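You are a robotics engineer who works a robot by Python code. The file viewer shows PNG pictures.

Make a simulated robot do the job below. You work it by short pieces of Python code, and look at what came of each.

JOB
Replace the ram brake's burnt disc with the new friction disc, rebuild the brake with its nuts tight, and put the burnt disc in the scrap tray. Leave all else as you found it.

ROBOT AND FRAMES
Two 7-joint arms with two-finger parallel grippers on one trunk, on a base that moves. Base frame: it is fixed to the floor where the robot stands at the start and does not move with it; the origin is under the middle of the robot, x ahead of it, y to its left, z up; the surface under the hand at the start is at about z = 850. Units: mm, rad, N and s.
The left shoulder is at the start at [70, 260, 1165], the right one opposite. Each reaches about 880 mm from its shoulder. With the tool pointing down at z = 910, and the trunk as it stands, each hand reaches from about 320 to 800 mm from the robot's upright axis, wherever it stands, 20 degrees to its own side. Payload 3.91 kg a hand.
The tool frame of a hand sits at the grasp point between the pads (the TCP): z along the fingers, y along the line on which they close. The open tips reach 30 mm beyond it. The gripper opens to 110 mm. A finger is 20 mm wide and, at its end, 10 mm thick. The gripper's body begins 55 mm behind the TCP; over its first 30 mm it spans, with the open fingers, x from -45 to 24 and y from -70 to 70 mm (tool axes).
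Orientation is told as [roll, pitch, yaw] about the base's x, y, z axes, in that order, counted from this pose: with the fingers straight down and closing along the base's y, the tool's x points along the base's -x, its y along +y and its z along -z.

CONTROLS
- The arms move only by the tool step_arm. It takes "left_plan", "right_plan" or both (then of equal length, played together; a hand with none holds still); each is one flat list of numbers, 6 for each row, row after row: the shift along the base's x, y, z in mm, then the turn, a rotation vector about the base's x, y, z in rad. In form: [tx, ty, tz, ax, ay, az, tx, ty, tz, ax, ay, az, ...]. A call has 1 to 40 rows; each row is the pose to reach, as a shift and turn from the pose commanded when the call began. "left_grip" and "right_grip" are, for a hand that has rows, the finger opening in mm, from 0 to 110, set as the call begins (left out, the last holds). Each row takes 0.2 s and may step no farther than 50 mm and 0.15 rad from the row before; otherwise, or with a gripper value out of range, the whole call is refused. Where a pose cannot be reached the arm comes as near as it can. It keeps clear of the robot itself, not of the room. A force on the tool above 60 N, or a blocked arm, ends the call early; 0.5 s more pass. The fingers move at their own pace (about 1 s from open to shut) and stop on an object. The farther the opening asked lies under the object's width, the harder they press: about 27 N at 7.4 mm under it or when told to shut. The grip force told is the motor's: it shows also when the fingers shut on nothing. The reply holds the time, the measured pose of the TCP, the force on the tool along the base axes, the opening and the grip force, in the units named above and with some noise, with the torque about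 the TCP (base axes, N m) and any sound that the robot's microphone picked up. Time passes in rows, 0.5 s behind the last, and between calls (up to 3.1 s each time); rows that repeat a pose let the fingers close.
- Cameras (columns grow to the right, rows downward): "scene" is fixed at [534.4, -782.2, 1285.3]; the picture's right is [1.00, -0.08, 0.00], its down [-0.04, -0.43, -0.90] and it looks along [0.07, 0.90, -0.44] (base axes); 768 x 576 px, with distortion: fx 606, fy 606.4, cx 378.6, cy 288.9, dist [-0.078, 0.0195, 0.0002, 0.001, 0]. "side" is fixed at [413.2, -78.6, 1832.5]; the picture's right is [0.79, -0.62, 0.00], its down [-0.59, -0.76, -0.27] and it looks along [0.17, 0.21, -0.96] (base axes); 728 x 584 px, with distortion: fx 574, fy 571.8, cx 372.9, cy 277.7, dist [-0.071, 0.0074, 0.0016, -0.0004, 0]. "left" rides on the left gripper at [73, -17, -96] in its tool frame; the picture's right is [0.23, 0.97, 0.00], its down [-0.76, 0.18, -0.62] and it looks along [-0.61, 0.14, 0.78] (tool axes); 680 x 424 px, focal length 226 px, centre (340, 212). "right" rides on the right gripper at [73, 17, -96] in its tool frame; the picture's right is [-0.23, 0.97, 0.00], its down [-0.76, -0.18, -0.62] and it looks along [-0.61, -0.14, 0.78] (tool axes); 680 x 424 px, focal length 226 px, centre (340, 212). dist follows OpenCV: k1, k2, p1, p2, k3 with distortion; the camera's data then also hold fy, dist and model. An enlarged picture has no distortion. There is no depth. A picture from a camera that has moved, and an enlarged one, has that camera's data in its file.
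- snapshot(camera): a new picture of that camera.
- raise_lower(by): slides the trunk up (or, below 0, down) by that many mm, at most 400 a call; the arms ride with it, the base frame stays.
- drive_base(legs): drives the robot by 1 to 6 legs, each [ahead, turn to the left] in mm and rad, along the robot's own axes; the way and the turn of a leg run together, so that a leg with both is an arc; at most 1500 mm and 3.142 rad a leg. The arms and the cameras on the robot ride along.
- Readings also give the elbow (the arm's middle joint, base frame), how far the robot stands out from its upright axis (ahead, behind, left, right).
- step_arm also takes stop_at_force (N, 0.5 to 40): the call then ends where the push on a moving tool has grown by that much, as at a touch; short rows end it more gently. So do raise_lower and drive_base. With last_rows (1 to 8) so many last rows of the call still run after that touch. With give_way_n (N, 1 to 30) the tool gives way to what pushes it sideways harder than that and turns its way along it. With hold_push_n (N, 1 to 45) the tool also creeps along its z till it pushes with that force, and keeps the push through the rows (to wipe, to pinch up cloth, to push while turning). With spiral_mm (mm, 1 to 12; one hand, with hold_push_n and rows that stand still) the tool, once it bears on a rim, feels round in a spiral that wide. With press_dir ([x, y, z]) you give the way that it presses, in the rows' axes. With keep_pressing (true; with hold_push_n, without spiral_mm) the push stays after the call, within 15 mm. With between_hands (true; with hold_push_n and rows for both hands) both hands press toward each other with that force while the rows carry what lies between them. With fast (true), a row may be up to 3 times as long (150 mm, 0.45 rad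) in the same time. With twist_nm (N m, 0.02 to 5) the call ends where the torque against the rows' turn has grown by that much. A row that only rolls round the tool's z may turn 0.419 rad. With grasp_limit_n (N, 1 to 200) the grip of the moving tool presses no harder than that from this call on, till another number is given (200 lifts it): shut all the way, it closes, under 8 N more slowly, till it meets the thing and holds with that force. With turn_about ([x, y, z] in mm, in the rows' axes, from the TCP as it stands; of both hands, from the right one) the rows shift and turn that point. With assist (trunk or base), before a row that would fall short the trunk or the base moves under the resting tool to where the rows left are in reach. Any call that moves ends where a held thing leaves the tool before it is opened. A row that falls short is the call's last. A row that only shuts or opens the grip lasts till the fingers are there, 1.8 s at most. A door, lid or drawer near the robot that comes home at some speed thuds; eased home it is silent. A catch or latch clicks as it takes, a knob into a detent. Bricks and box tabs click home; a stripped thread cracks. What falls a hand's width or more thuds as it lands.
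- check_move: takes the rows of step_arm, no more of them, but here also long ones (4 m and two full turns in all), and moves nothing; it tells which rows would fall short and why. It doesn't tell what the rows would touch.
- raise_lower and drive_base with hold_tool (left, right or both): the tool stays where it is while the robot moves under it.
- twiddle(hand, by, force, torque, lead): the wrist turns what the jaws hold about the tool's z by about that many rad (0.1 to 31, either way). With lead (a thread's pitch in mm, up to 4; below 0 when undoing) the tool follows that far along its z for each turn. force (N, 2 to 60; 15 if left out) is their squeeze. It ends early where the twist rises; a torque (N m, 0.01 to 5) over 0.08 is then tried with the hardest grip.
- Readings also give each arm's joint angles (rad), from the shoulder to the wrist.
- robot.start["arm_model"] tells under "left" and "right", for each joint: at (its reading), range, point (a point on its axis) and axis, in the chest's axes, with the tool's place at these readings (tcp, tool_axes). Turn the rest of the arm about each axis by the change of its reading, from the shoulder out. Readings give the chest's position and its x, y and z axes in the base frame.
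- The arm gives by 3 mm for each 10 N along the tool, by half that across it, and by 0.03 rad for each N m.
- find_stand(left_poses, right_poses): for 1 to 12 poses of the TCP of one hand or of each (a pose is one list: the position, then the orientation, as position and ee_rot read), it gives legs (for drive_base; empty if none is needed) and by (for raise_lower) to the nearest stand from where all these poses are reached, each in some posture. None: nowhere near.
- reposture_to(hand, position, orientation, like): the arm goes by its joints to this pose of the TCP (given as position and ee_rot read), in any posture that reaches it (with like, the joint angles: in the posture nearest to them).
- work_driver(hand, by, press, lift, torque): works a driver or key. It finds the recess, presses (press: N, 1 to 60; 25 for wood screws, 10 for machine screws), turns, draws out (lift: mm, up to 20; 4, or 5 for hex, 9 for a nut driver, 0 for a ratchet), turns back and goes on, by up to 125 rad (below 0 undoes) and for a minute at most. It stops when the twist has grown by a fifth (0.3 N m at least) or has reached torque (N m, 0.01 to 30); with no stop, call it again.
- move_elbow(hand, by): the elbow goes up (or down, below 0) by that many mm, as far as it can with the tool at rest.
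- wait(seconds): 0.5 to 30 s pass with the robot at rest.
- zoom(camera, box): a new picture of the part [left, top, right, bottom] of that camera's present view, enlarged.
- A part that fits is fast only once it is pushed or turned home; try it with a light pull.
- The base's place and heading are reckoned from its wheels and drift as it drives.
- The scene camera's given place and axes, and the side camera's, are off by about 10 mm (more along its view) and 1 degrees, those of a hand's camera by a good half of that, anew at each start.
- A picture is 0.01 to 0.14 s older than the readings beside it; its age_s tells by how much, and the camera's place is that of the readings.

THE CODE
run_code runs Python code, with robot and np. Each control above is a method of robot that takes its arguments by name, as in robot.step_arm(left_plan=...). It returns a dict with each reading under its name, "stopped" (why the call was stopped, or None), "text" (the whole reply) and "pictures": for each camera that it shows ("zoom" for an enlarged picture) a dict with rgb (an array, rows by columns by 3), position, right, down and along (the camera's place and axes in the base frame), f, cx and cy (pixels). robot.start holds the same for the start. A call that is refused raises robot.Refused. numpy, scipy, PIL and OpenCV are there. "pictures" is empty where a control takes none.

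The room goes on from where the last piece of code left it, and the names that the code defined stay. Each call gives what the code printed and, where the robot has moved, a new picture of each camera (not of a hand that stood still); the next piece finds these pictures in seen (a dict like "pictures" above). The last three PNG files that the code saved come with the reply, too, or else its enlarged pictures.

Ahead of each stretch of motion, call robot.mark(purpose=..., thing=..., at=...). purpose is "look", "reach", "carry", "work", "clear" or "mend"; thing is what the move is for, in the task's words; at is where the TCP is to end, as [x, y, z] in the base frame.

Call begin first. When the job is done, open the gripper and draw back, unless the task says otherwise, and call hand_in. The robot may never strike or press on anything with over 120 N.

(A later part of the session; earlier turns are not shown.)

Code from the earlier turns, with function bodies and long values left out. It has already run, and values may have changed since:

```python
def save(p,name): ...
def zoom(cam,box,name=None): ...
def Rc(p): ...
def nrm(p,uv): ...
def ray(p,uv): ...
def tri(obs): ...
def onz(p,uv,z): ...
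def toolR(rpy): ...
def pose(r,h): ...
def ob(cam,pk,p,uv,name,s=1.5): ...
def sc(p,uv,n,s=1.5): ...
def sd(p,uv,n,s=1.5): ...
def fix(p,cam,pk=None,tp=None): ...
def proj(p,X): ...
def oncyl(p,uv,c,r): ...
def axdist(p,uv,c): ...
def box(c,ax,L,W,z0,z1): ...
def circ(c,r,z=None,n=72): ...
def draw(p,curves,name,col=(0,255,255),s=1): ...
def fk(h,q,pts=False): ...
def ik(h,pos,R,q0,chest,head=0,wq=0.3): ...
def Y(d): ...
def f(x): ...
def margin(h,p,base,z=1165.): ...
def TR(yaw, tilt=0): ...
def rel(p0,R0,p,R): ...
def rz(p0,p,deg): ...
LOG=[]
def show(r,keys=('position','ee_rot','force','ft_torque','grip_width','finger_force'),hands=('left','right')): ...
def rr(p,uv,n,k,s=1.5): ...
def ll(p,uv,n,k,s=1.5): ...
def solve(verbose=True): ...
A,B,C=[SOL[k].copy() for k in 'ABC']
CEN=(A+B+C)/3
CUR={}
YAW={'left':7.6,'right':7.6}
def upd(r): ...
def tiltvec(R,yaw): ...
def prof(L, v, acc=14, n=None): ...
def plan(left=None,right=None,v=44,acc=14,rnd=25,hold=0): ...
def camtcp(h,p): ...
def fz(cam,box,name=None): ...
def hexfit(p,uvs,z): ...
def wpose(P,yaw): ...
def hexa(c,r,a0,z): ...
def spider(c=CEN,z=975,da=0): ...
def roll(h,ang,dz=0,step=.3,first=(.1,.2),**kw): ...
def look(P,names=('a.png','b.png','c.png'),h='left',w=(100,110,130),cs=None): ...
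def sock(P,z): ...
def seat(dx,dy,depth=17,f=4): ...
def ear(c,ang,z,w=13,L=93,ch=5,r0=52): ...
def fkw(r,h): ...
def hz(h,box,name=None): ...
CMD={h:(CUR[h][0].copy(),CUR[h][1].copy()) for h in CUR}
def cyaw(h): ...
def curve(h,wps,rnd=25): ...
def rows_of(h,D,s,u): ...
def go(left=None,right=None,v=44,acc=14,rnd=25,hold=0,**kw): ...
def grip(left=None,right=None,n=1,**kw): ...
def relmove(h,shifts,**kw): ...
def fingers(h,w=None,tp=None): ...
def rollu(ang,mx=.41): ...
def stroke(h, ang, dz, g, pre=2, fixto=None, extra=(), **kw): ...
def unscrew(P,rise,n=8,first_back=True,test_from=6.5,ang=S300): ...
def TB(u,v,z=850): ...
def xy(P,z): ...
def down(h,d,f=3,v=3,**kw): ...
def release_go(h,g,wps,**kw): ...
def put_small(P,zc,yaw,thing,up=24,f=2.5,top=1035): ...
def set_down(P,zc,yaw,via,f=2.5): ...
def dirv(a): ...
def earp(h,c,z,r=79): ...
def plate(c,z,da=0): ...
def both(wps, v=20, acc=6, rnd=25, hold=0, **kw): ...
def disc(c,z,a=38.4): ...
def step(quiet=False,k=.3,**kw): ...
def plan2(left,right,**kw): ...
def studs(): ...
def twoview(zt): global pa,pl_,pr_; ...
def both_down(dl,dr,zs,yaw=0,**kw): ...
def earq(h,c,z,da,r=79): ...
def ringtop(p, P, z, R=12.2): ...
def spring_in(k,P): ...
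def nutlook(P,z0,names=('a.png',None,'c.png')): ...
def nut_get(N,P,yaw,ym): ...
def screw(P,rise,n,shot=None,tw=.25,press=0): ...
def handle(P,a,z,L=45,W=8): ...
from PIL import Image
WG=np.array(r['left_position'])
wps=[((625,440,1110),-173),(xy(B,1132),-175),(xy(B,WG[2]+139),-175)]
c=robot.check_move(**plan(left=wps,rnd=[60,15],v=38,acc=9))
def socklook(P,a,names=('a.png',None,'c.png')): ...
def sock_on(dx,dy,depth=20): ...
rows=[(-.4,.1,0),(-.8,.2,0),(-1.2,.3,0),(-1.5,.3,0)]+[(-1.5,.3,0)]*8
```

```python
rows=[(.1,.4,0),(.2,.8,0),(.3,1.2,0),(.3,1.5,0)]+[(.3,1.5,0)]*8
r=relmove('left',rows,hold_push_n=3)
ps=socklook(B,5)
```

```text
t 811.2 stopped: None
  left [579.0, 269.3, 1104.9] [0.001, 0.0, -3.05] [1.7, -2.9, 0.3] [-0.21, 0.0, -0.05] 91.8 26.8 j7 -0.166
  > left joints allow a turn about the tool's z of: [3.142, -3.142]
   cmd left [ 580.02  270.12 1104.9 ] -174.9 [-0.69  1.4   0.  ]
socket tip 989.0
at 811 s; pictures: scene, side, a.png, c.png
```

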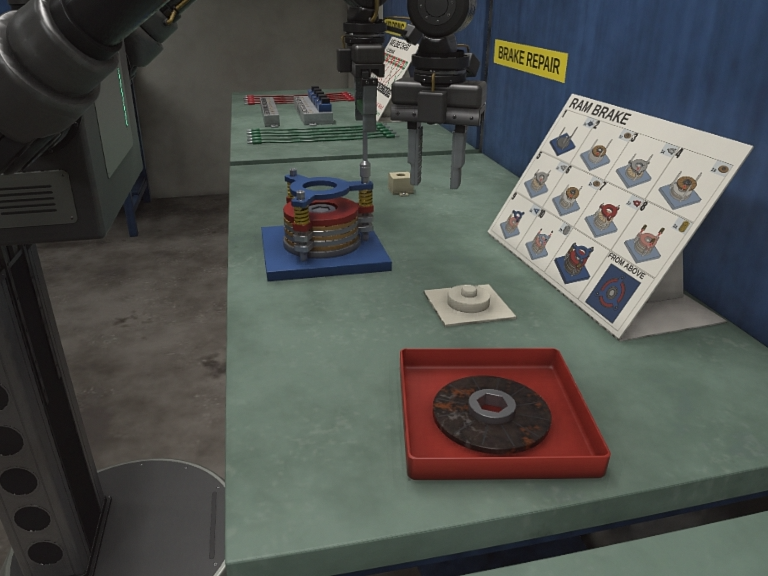

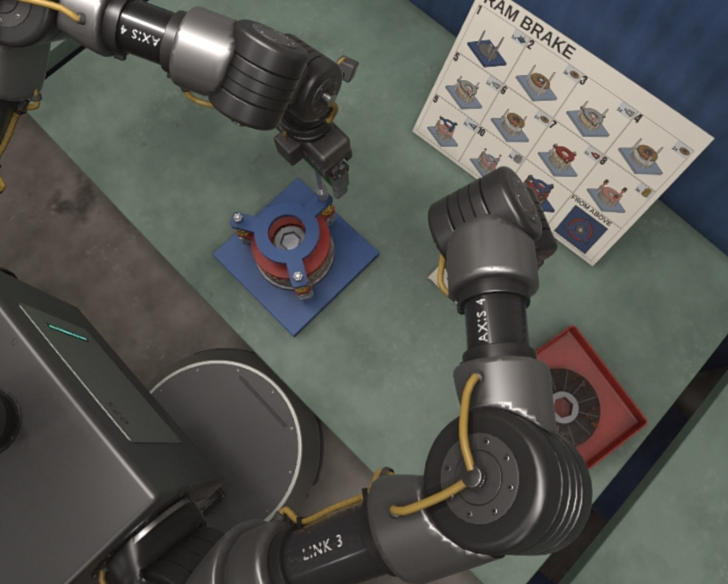

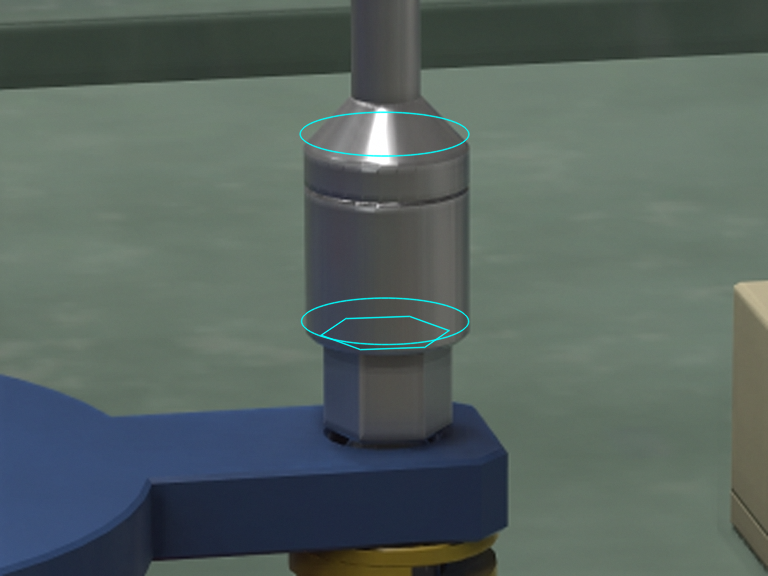

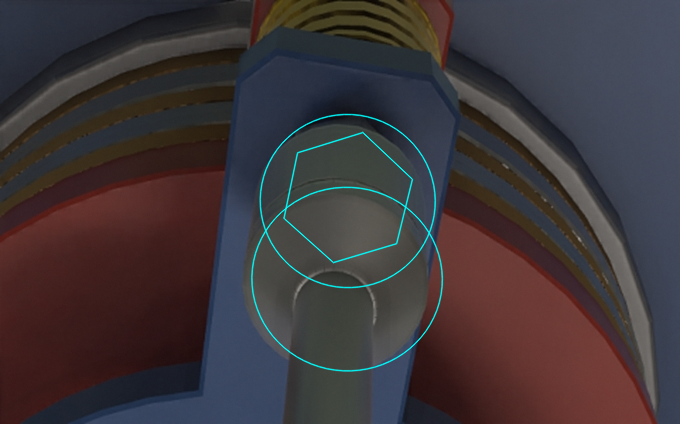

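```python
dx,dy=.4,-.9
rows=[(dx*.5,dy*.5,-1),(dx,dy,-2.5)]+[(dx,dy,-z) for z in (4.5,6.5,8.5,10,11)]
r=relmove('left',rows,stop_at_force=9)
ps=socklook(B,5,names=('a.png',None,None))
```

```text
t 812.6 stopped: stopped in row 5 (left hand): the force on the tool changed by as much as was asked; the commanded pose now lies on the row's line, as far along as the tool got
  left [581.3, 267.8, 1103.8] [-0.005, -0.005, -3.053] [-1.2, 0.2, 0.5] [-0.03, 0.11, -0.07] 91.8 26.6 j7 -0.176
  > left joints allow a turn about the tool's z of: [3.142, -3.142]
  > stopped in row 5 (left hand): the force on the tool changed by as much as was asked; the commanded pose now lies on the row's line, as far along as the tool got
   cmd left [ 580.31  269.46 1103.19] -174.9 [-0.69  1.4   0.  ]
socket tip 987.8999999999999
at 813 s; pictures: scene, side, a.png
```

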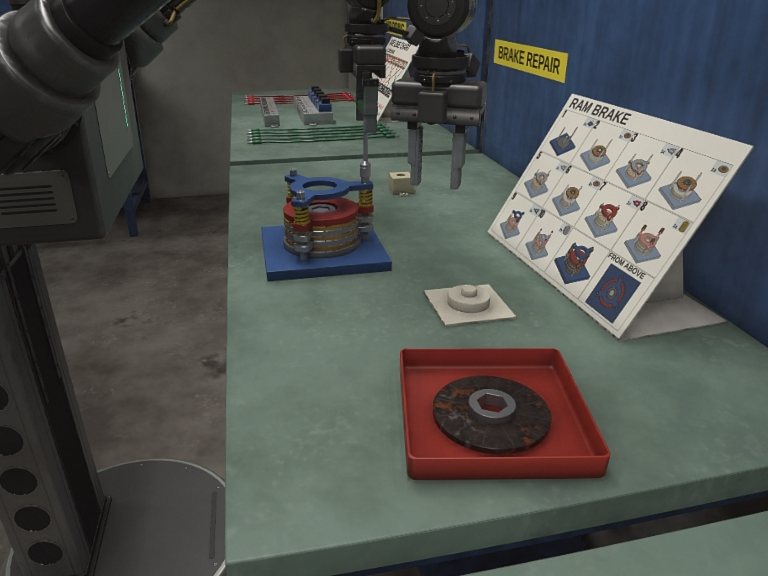

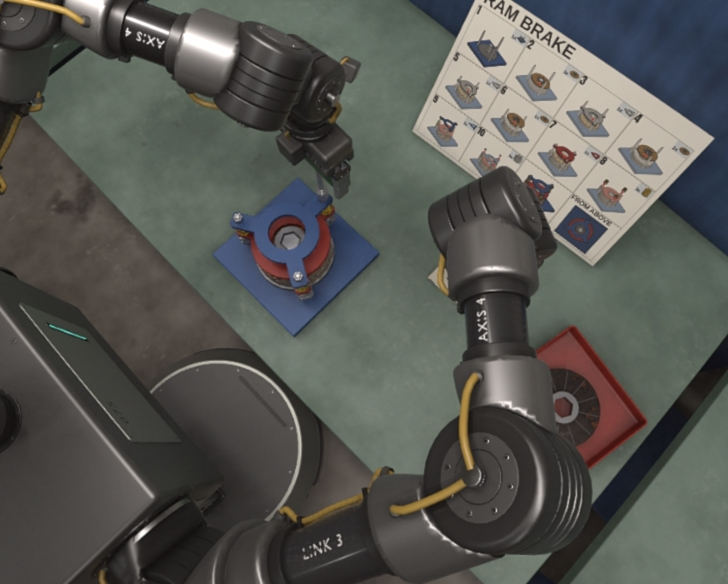

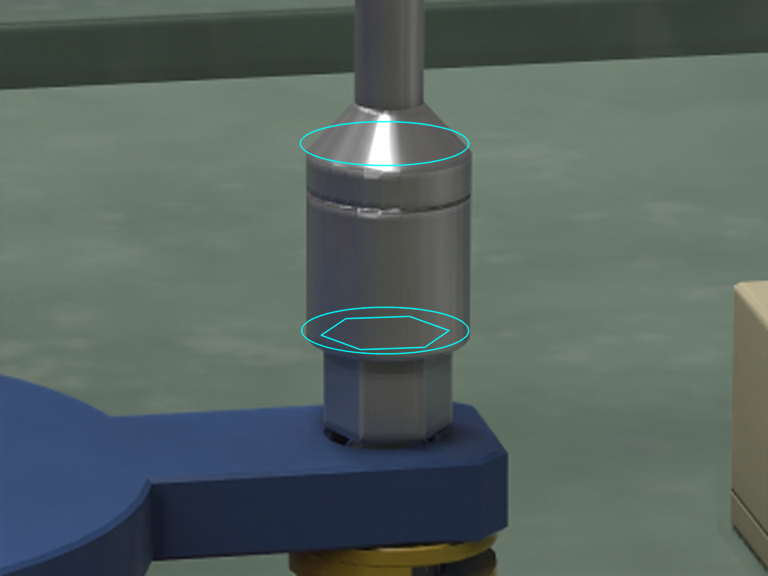

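```python
rows=[(-.1,0,0,0,0,-.02),(-.2,0,0,0,0,-.04),(-.3,0,0,0,0,-.06)]+[(-.3,0,0,0,0,-.06)]*7
r=relmove('left',rows,hold_push_n=5)
ps=socklook(B,5,names=('a.png',None,None))
```

```text
t 814.9 stopped: None
  left [579.7, 267.8, 1092.7] [-0.005, 0.002, -3.108] [0.2, 0.2, 4.7] [0.04, 0.0, -0.01] 91.8 26.7 j7 -0.206
  > left joints allow a turn about the tool's z of: [3.142, -3.316]
   cmd left [ 579.91  268.96 1092.7 ] -178.2 [ 1.09  0.46 -0.  ]
socket tip 976.8
at 815 s; pictures: scene, left, side, a.png
```

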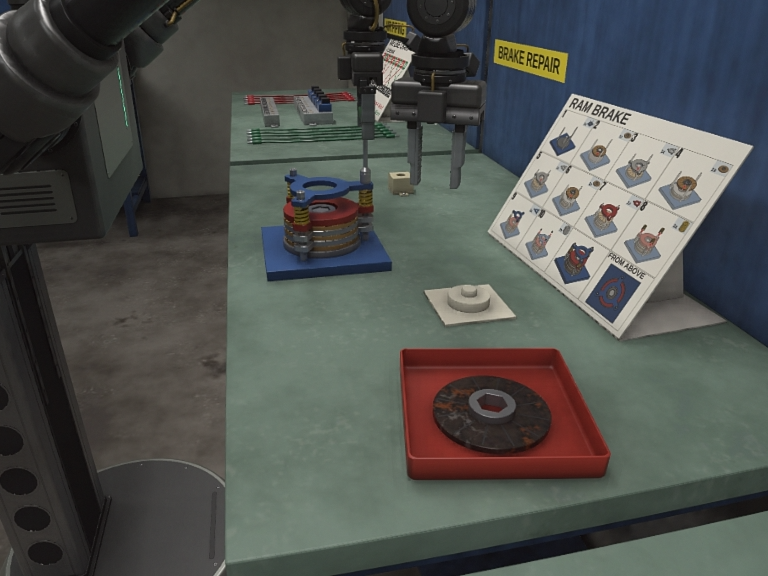

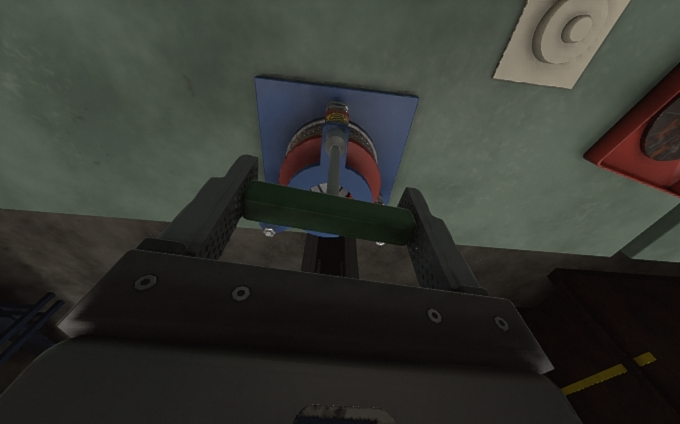

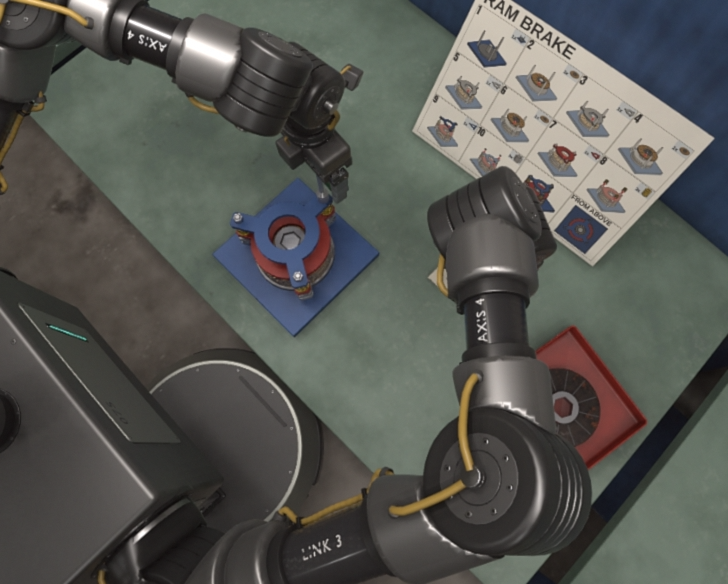

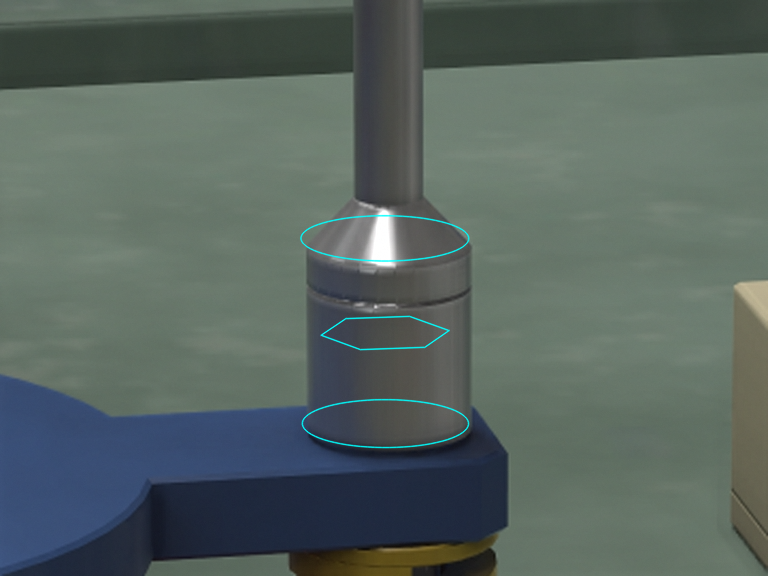

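```python
p=robot.zoom(camera='scene',box=[480,85,760,345]) 
Image.fromarray(p['pictures']['zoom']['rgb']).save('a.png')
p=robot.zoom(camera='scene',box=[540,225,660,325]) 
Image.fromarray(p['pictures']['zoom']['rgb']).save('b.png')
for i,r_ in enumerate(LOG):
    if 'left_ft_torque' in r_ and abs(r_['left_ft_torque'][2])>.25: print(i,r_['t'],r_['left_position'],round(np.degrees(r_['left_ee_rot'][2]),1),r_['left_ft_torque'],r_['stopped'])
```

```text
11 88.8 [450.8, 318.3, 1093.1] -167.2 [0.23, 0.13, -0.66] None
12 89.3 [450.7, 317.8, 1093.1] -164.7 [0.1, -0.06, -0.83] None
13 89.9 [450.7, 317.8, 1093.1] -162.0 [0.28, 0.0, -0.78] None
14 90.4 [450.7, 318.0, 1093.2] -158.9 [0.24, 0.04, -0.74] None
at 815 s; pictures: a.png, b.png
```

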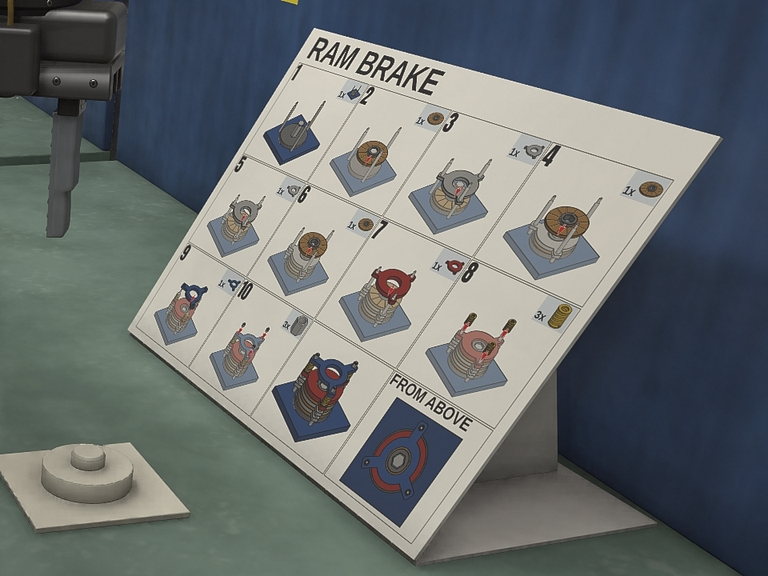

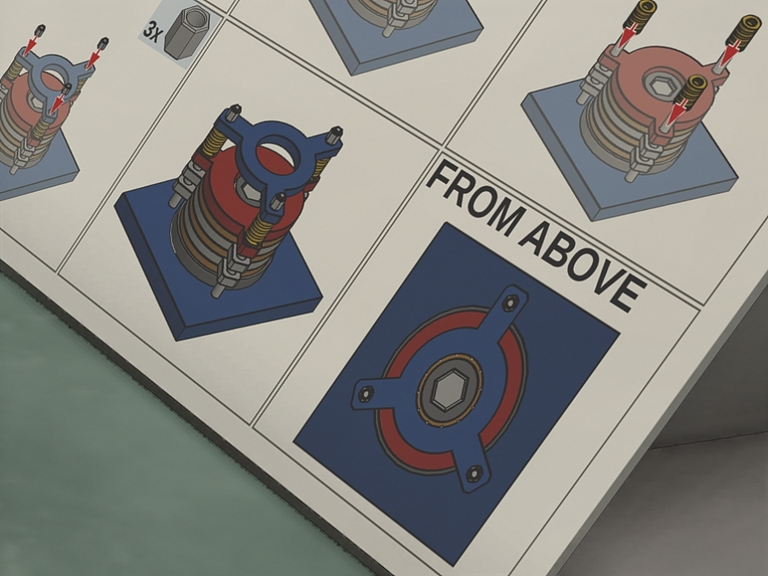

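```python
y0=YAW['left']
r=roll('left',-1.9,dz=-.2,step=.11,twist_nm=.95)
print(YAW['left']-y0)
ps=socklook(B,5,names=('a.png',None,None))
```

```text
t 817.0 stopped: stopped in row 6 (left hand): the torque grew by the amount asked; the commanded pose is now the measured one
  left [581.5, 265.9, 1093.0] [0.001, 0.003, 2.664] [-0.5, -2.2, -0.8] [-0.19, 0.1, 0.06] 91.7 27.5 j7 -0.679
  > left joints allow a turn about the tool's z of: [2.618, -3.665]
  > stopped in row 6 (left hand): the torque grew by the amount asked; the commanded pose is now the measured one
   cmd left [ 579.91  268.96 1092.64] -207.4 [ 1.18 -0.13 -0.  ]
-29.288760650488797
socket tip 977.0999999999999
at 817 s; pictures: scene, left, side, a.png
```

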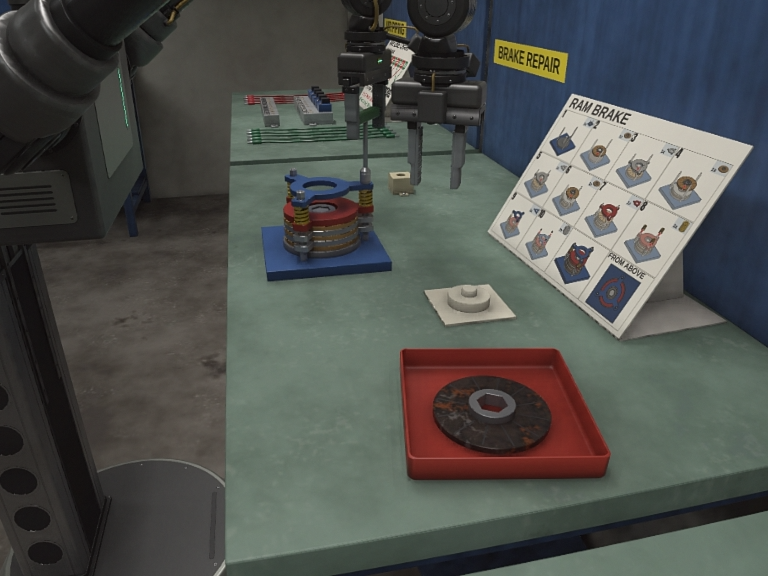

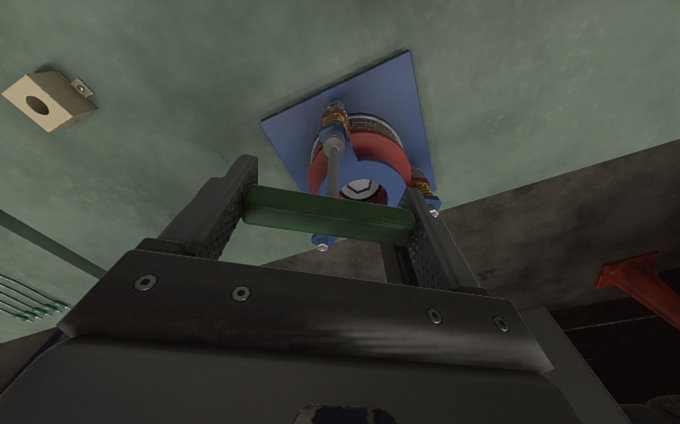

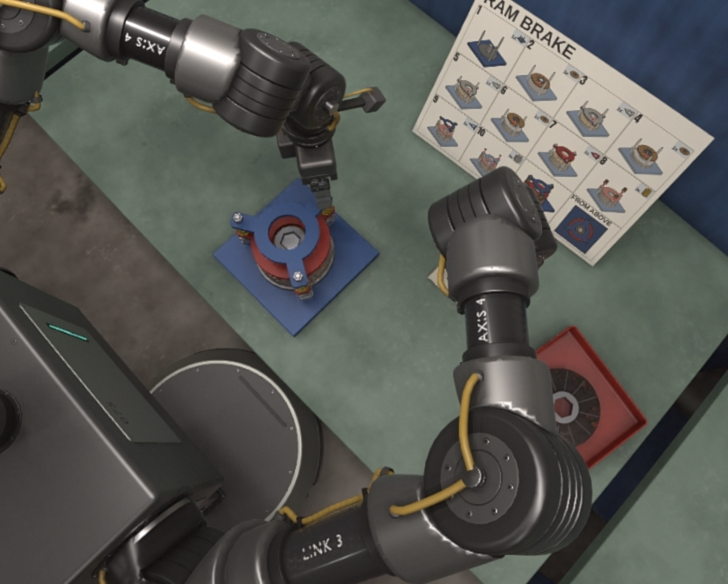

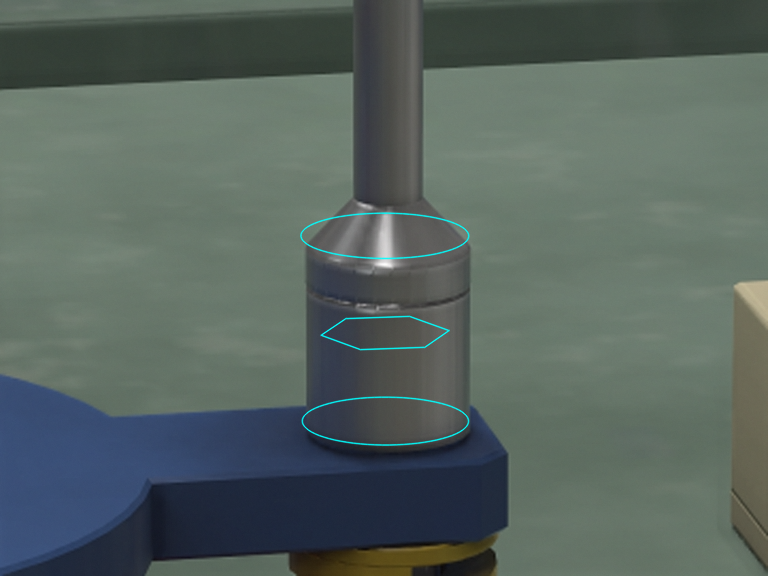

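```python
for i,r_ in enumerate(LOG[:45]):
    if 'left_ft_torque' in r_: print(i,r_['t'],r_['left_position'],round(np.degrees(r_['left_ee_rot'][2]),1),r_['left_force'],r_['left_ft_torque'],r_['left_grip_width'],(r_['stopped'] or '')[:70])
import os;print([f for f in os.listdir('.') if f.endswith('.png')])
print(LOG[-1]['text'])
```

```text
0 7.3 [514.9, 600.5, 1072.7] 7.6 [-1.0, -0.5, 0.6] [0.01, 0.01, 0.01] 110.0 
1 7.3 [514.9, 600.5, 1072.7] 7.6 [-1.0, -0.5, 0.6] [0.01, 0.01, 0.01] 110.0 
2 11.4 [680.9, 617.8, 971.6] 8.5 [0.2, -0.6, 0.6] [-0.01, 0.02, 0.0] 110.0 
3 12.5 [680.3, 613.9, 972.0] 8.4 [-0.1, -0.6, 0.3] [0.01, 0.03, 0.03] 91.5 
4 17.6 [450.1, 317.4, 1123.7] -140.0 [0.7, 0.4, -1.4] [-0.05, -0.01, -0.03] 91.5 
5 18.4 [449.9, 320.7, 1109.0] -140.0 [-0.2, -0.3, -1.6] [-0.05, -0.02, -0.04] 91.5 
6 82.0 [445.4, 301.3, 1091.2] -159.3 [0.6, -1.9, -0.1] [-0.13, -0.18, -0.04] 91.5 the bit has left its recess
7 84.6 [452.5, 319.7, 1110.4] -171.8 [-0.8, -0.1, -1.6] [-0.04, -0.02, 0.0] 91.5 
8 86.7 [452.9, 317.7, 1092.0] -171.8 [-1.7, 0.0, -1.9] [-0.01, 0.15, 0.0] 91.5 
9 87.8 [451.0, 319.3, 1092.2] -171.5 [-2.3, 0.2, -2.3] [0.01, 0.25, 0.0] 91.5 
10 88.3 [450.7, 317.0, 1092.5] -169.1 [-2.1, 2.1, 0.2] [0.19, 0.27, -0.03] 91.5 
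11 88.8 [450.8, 318.3, 1093.1] -167.2 [-3.8, 0.3, -0.6] [0.23, 0.13, -0.66] 91.5 
12 89.3 [450.7, 317.8, 1093.1] -164.7 [-4.4, 2.7, 0.3] [0.1, -0.06, -0.83] 91.5 
13 89.9 [450.7, 317.8, 1093.1] -162.0 [-3.3, 1.2, -0.4] [0.28, 0.0, -0.78] 91.5 
14 90.4 [450.7, 318.0, 1093.2] -158.9 [-2.6, 1.0, -1.5] [0.24, 0.04, -0.74] 91.5 
15 92.5 [450.8, 318.4, 1094.1] -47.2 [-1.0, 1.0, -1.0] [-0.02, 0.08, -0.03] 91.5 
16 96.9 [471.4, 182.2, 1109.7] -171.7 [-0.1, -0.3, -0.9] [0.01, -0.01, 0.03] 91.5 
17 98.2 [470.4, 180.5, 1103.9] -171.7 [0.1, 0.6, 0.9] [0.01, 0.03, 0.02] 91.5 stopped in row 4 (left hand): the force on the tool changed by as much
18 100.2 [472.8, 182.4, 1104.7] -171.7 [0.7, 0.0, 0.3] [0.03, -0.05, 0.02] 91.5 stopped in row 8 (left hand): the force on the tool changed by as much
19 103.0 [471.0, 181.1, 1095.5] -171.7 [-0.6, 0.0, -0.5] [0.09, -0.07, 0.0] 91.5 
20 105.6 [470.5, 182.2, 1092.4] -48.8 [-1.1, -2.2, -1.1] [-0.12, 0.04, -0.01] 91.5 
21 110.0 [579.3, 265.8, 1109.0] -171.4 [0.0, -0.4, -0.1] [-0.02, 0.02, -0.02] 91.5 
22 112.8 [578.9, 266.6, 1092.8] -171.3 [-0.5, 0.2, -1.2] [0.05, 0.0, -0.02] 91.5 
23 115.5 [578.5, 267.6, 1094.0] -48.2 [2.1, -1.4, -1.2] [-0.08, -0.24, -0.01] 91.5 
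24 118.5 [680.6, 614.1, 1009.2] 8.3 [0.1, -0.2, -0.5] [0.01, -0.04, 0.0] 91.5 
25 121.0 [680.8, 616.8, 972.8] 8.3 [-0.2, 1.9, 1.2] [0.05, 0.06, 0.02] 91.5 
26 121.6 [679.6, 617.0, 969.5] 8.3 [-0.4, 0.7, -0.1] [0.06, 0.01, 0.0] 109.6 
27 123.8 [638.7, 590.5, 1040.9] -0.1 [0.5, -0.3, 0.1] [-0.03, 0.01, -0.04] 109.6 
28 127.9 [449.3, 316.6, 1008.3] -111.7 [-0.1, 0.4, 0.1] [-0.01, 0.0, 0.02] 24.5 
29 128.3 [450.7, 317.3, 1009.0] -111.7 [0.4, 0.0, 0.8] [0.0, 0.02, -0.01] 24.5 
30 195.9 [450.1, 318.8, 1012.7] -41.5 [0.9, 0.0, 0.7] [0.02, -0.01, -0.03] 21.7 
31 199.7 [451.3, 317.8, 1011.9] 18.4 [-0.3, -0.5, -0.5] [0.03, -0.01, 0.0] 21.7 
32 203.7 [449.9, 317.2, 1012.7] -41.5 [-0.5, -3.0, -0.6] [-0.04, 0.04, 0.0] 12.6 
33 208.0 [449.9, 319.3, 1012.5] 18.5 [0.8, -0.4, 0.7] [0.02, 0.03, 0.0] 21.8 
34 212.1 [451.4, 318.1, 1013.8] -41.3 [-0.6, -2.4, -0.4] [-0.05, 0.07, -0.01] 12.7 
35 216.4 [451.6, 318.0, 1013.7] 18.3 [-0.7, -0.4, 0.4] [0.03, 0.0, -0.02] 21.8 
36 220.7 [450.5, 318.4, 1017.7] -41.2 [0.3, 0.3, 1.6] [0.01, -0.02, -0.01] 12.4 
37 222.9 [411.0, 433.3, 886.5] -51.6 [-0.2, -0.9, -0.4] [0.01, -0.01, 0.02] 12.4 
38 224.5 [410.8, 434.3, 882.0] -51.6 [0.4, -1.2, -0.6] [-0.01, 0.02, -0.01] 12.4 stopped in row 5 (left hand): the force on the tool changed by as much
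39 231.0 [470.2, 181.2, 1006.3] 128.2 [-0.4, -0.4, 0.3] [0.01, 0.01, -0.03] 23.8 
40 234.0 [470.8, 181.3, 1005.8] -51.5 [-2.0, -3.2, -4.1] [-0.13, 0.0, 0.0] 12.4 
41 238.7 [470.8, 181.1, 1008.5] 8.3 [-0.4, -0.3, 0.1] [0.03, 0.02, -0.02] 21.4 
42 243.0 [470.0, 182.2, 1009.3] -51.4 [-1.0, -0.4, 3.5] [0.02, -0.01, -0.04] 12.5 
43 247.0 [469.9, 180.8, 1010.5] 8.4 [0.4, -0.4, -0.7] [-0.01, -0.03, -0.02] 21.6 
44 251.0 [470.3, 181.1, 1010.5] -51.3 [0.8, -2.8, 0.0] [-0.08, 0.0, -0.03] 12.2 
['a.png', 'c.png', 'd.png', 't2.png', 't1.png', 'm.png', 'b.png']
t: 817.0
left_position: [581.5, 265.9, 1093.0]
left_ee_rot: [0.001, 0.003, 2.664]
left_force: [-0.5, -2.2, -0.8]
left_ft_torque: [-0.19, 0.1, 0.06]
left_grip_width: 91.7
left_finger_force: 27.5
left_joint angles: [2.269, 0.017, -2.079, 1.531, -1.105, 0.714, -0.679]
left_elbow: [399.6, 442.0, 1399.8]
right_position: [659.1, -2.4, 1081.4]
right_ee_rot: [0.004, 0.002, -1.951]
right_force: [-0.1, 0.2, 0.5]
right_ft_torque: [0.01, 0.01, 0.0]
right_grip_width: 41.7
right_finger_force: 0.0
right_joint angles: [2.244, 0.377, -2.199, 1.559, -1.234, 0.62, -1.539]
right_elbow: [473.2, -169.7, 1375.8]
left joints allow a turn about the tool's z of: [2.618, -3.665]
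trunk travel left (down, up): [-677.0, 263.0]
robot x, y, heading: [66.6, 154.9, 0.131]
stands out: [644.0, 284.0, 329.0, 458.0]
chest position: [63.9, 154.7, 1166.8]
chest axes: [[0.9913, 0.1319, 0.0], [-0.1319, 0.9913, 0.0003], [0.0, -0.0003, 1.0]]
stopped in row 6 (left hand): the torque grew by the amount asked; the commanded pose is now the measured one
at 817 s; pictures: none, as the robot has not moved
```

```python
CMD['left']=(CUR['left'][0].copy(),CUR['left'][1].copy())
for a in (-.07,-.05,-.05):
    r=relmove('left',[(0,0,0,0,0,a)],quiet=True,k=0,twist_nm=1.5)
    print(r['t'],r['left_position'],round(YAW['left'],1),r['left_force'],r['left_ft_torque'],r['left_grip_width'],r['stopped'],[l for l in r['text'].split('\n') if 'sound' in l])
    if r['left_ft_torque'][2]>1.35 or r['stopped']: break
```

```text
817.6 [581.6, 265.6, 1093.0] -208.7 [-1.7, -3.5, 0.6] [-0.18, 0.05, 1.27] 92.1 None []
818.0 [580.1, 266.9, 1093.0] -211.3 [-1.0, -5.0, -0.2] [-0.09, 0.04, 1.33] 92.9 None []
818.6 [581.7, 265.8, 1091.6] -215.0 [-0.9, -4.4, 0.4] [-0.11, 0.03, 0.92] 93.3 None []
at 819 s; pictures: scene, left, side
```

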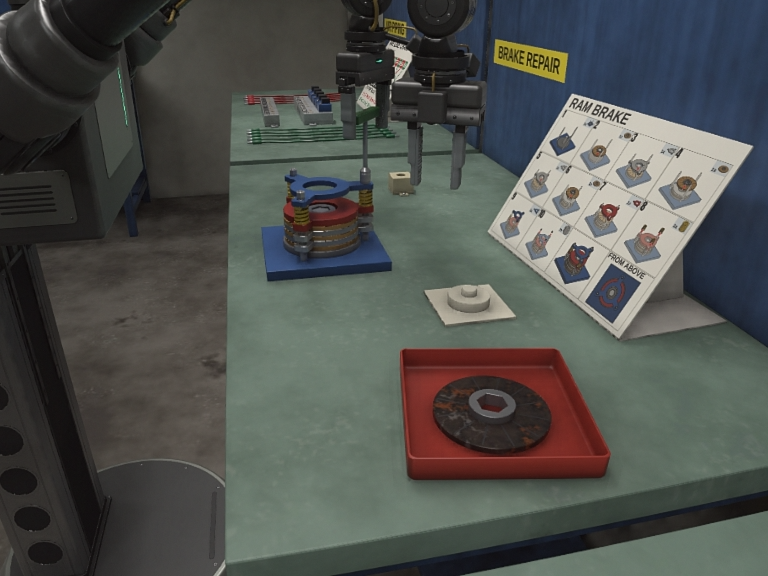

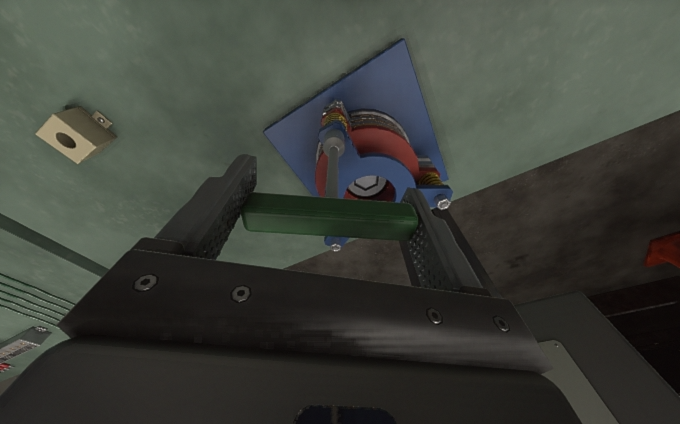

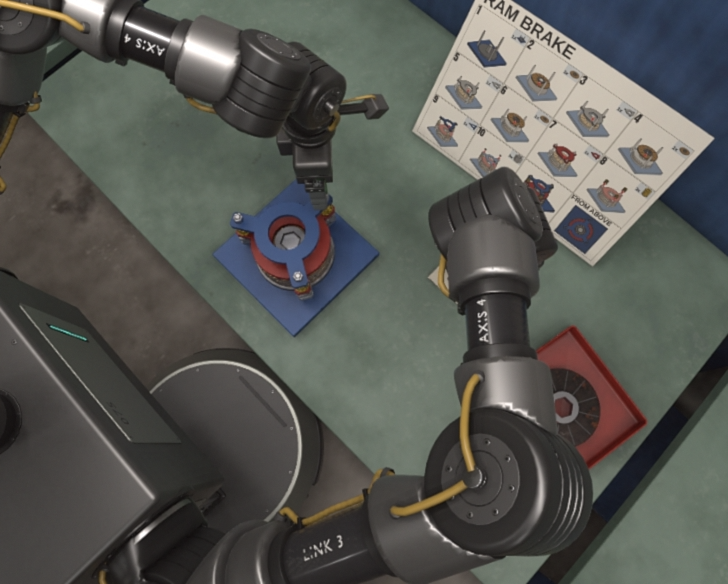

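```python
t,R=CUR['left']
pa,pb,pc=look(xy(CEN,960),cs=spider(CEN,975,0),w=(170,200,300),names=('a.png','b.png',None))
y=YAW['left']
pc=look(t+[0,0,3],cs=[handle(t,y+270+6.5,t[2]+6.2),handle(t,y+270+6.5,t[2]-7.8)],w=(100,100,240),names=(None,None,'c.png'))[2]
print(y)
```

```text
-214.98438205238864
at 819 s; pictures: a.png, b.png, c.png
```

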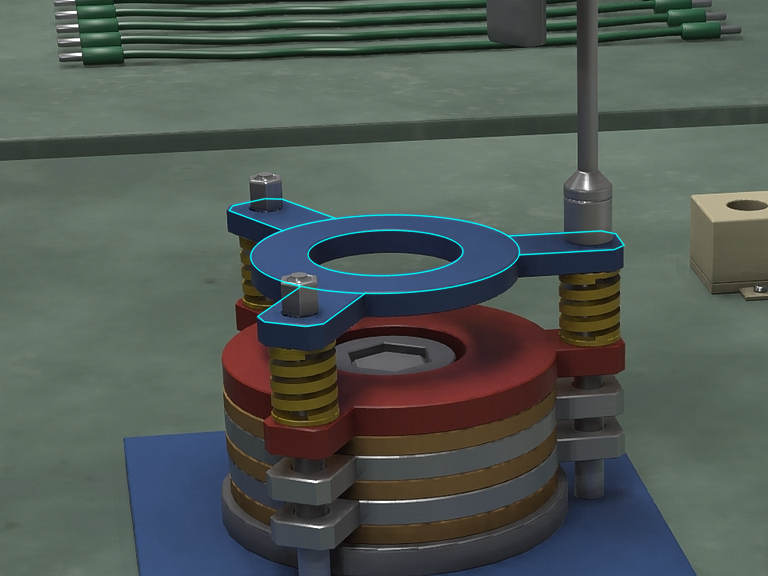

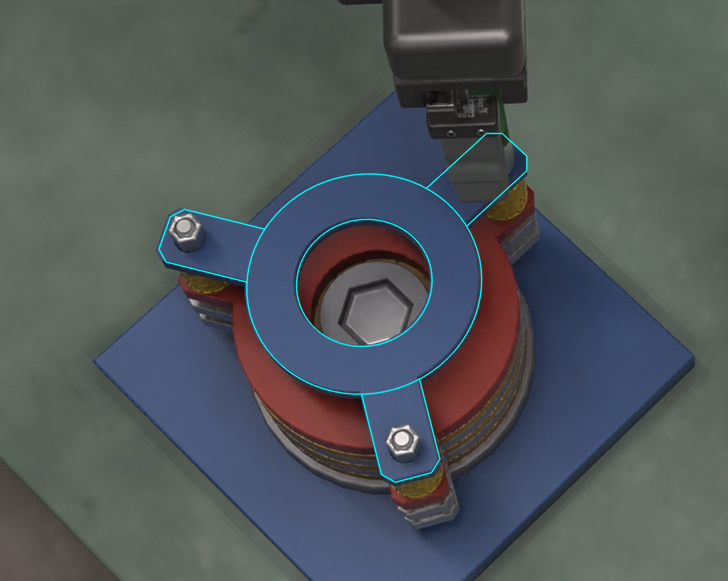

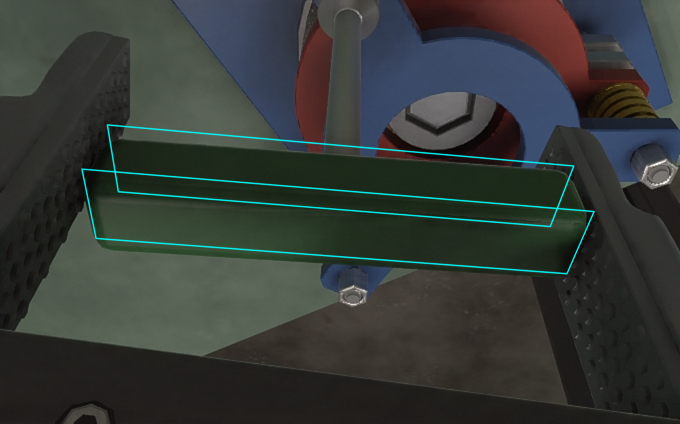

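```python
robot.mark(purpose='mend',thing='T-wrench',at=list(CUR['left'][0]))
def tq(r): print(r['t'],r['left_position'],round(YAW['left'],1),r['left_force'],r['left_ft_torque'],r['left_grip_width'],r['stopped'],[l for l in r['text'].split('\n') if 'sound' in l])
r=relmove('left',[(-.1,-.3,0,0,0,.06),(-.2,-.6,0,0,0,.12),(-.3,-.8,0,0,0,.17)],quiet=True,k=0);tq(r)
t,R=CUR['left'];y=YAW['left']
pc=look(t+[0,0,3],cs=[handle(t,-207.3+270,t[2]+6.2),handle(t,-207.3+270,t[2]-7.8)],w=(100,100,240),names=(None,None,'c.png'))[2]
```

```text
819.4 [580.4, 266.0, 1094.0] -207.5 [-0.1, -0.4, 2.6] [-0.06, 0.09, -0.05] 93.1 None []
at 819 s; pictures: scene, left, side, c.png
```

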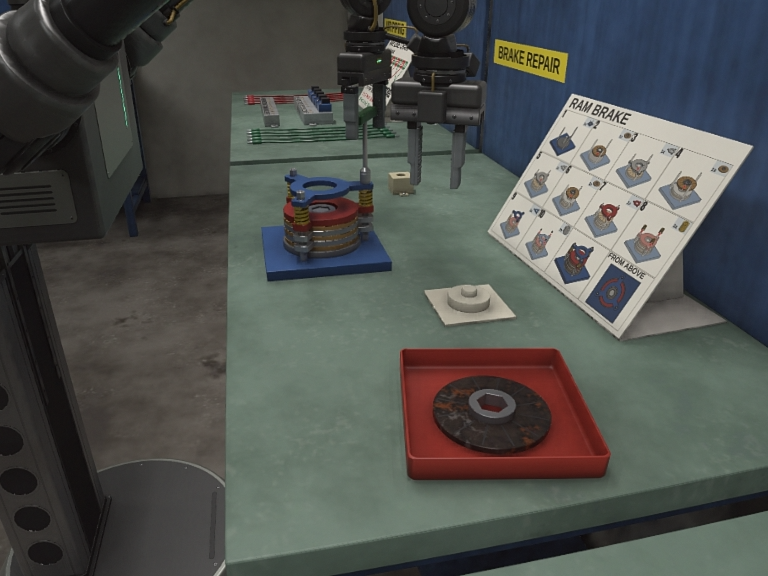

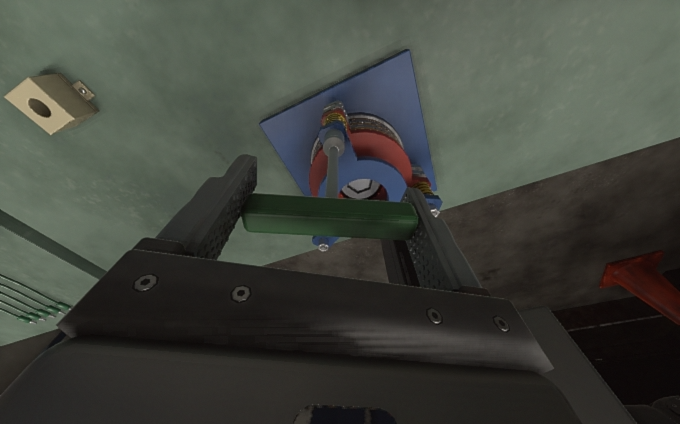

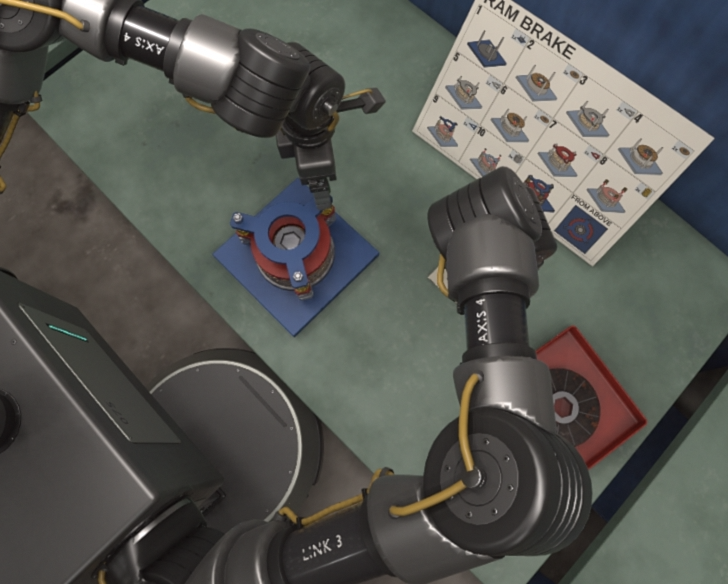

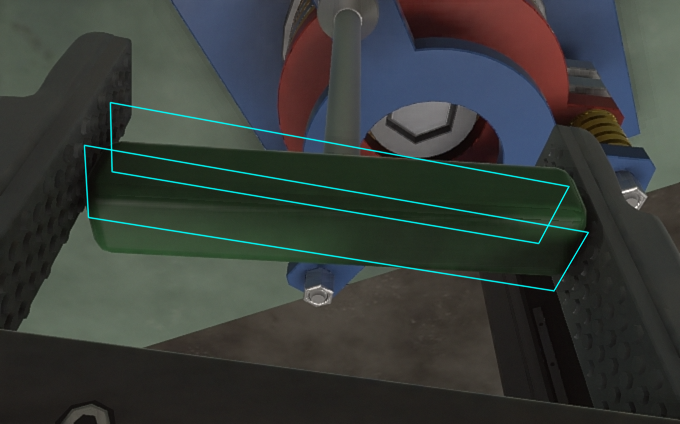

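```python
CMD['left']=(CUR['left'][0].copy(),CUR['left'][1].copy())
r=release_go('left',101,[((579.7,266.9,1093),-199)],v=20,acc=12,hold=1,k=.4)
t,R=CUR['left'];y=YAW['left']
pa,pb,pc=look(t+[0,0,3],cs=[handle(t,y+270,t[2]+6.2),handle(t,y+270,t[2]-7.8)],w=(100,100,240),names=(None,None,'c.png'))
pa=look(xy(B,1040),cs=[np.array([xy(B+[.3,0,0],975),xy(B+[.3,0,0],1100)])],w=(130,100,240),names=('a.png',None,None))
```

```text
t 821.4 stopped: None
  left [578.6, 267.6, 1091.3] [-0.004, -0.003, 2.815] [0.3, 0.5, -0.4] [0.0, -0.02, -0.02] 100.9 0.1 j7 -0.543
  > left joints allow a turn about the tool's z of: [2.793, -3.665]
   cmd left [ 579.26  267.18 1092.32] -198.9 [ 1.9   0.62 -0.  ]
at 821 s; pictures: scene, left, side, c.png, a.png
```

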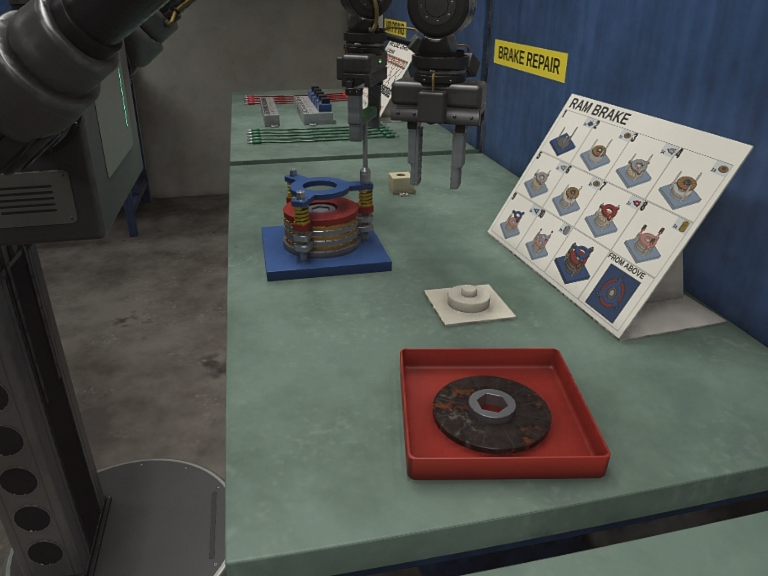

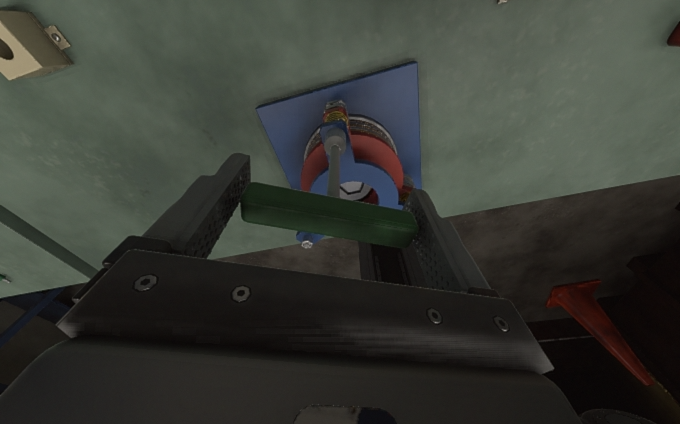

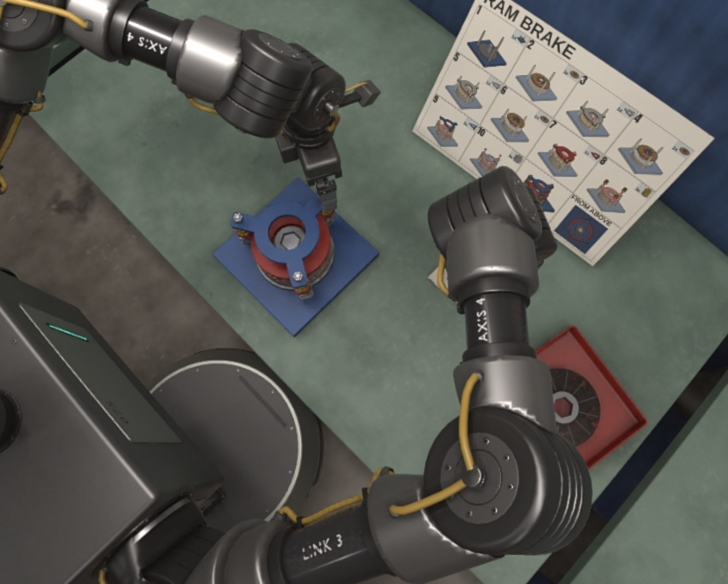

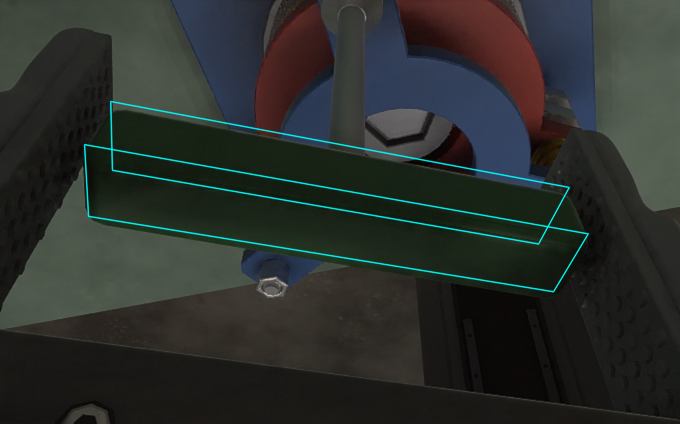

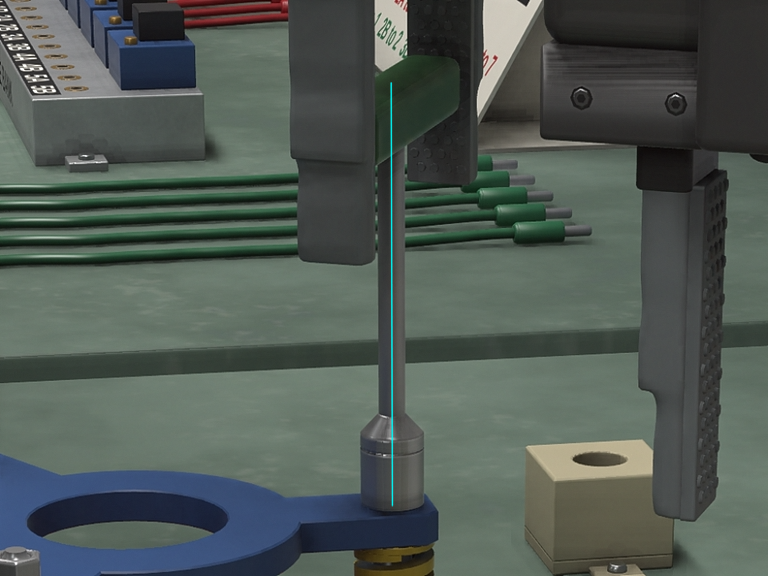

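```python
r=grip(left=0,quiet=True);tq(r)
WG2=np.array(r['left_position'])
robot.mark(purpose='work',thing='nut',at=list(WG2))
prev=0
for i in range(7):
    r=relmove('left',[(0,0,0,0,0,.022 if prev>-.2 else .01)],quiet=True,k=0);tq(r)
    T=r['left_ft_torque'][2]
    if T<-.78 or (T<-.3 and T>prev-.05): break
    prev=T
```

```text
822.5 [579.0, 267.2, 1090.9] -198.7 [-0.4, 0.2, 0.7] [0.04, 0.01, 0.0] 91.5 None []
823.0 [579.1, 267.1, 1090.9] -197.7 [-0.1, 0.5, 1.1] [0.04, 0.01, -0.18] 91.5 None []
823.5 [579.9, 267.5, 1090.6] -197.3 [-0.3, 1.1, 1.0] [0.09, -0.03, -0.64] 91.5 None []
823.8 [579.9, 267.6, 1090.6] -197.3 [-0.6, -2.5, -0.8] [0.0, 0.02, -0.83] 91.5 None []
at 824 s; pictures: scene, left, side
```

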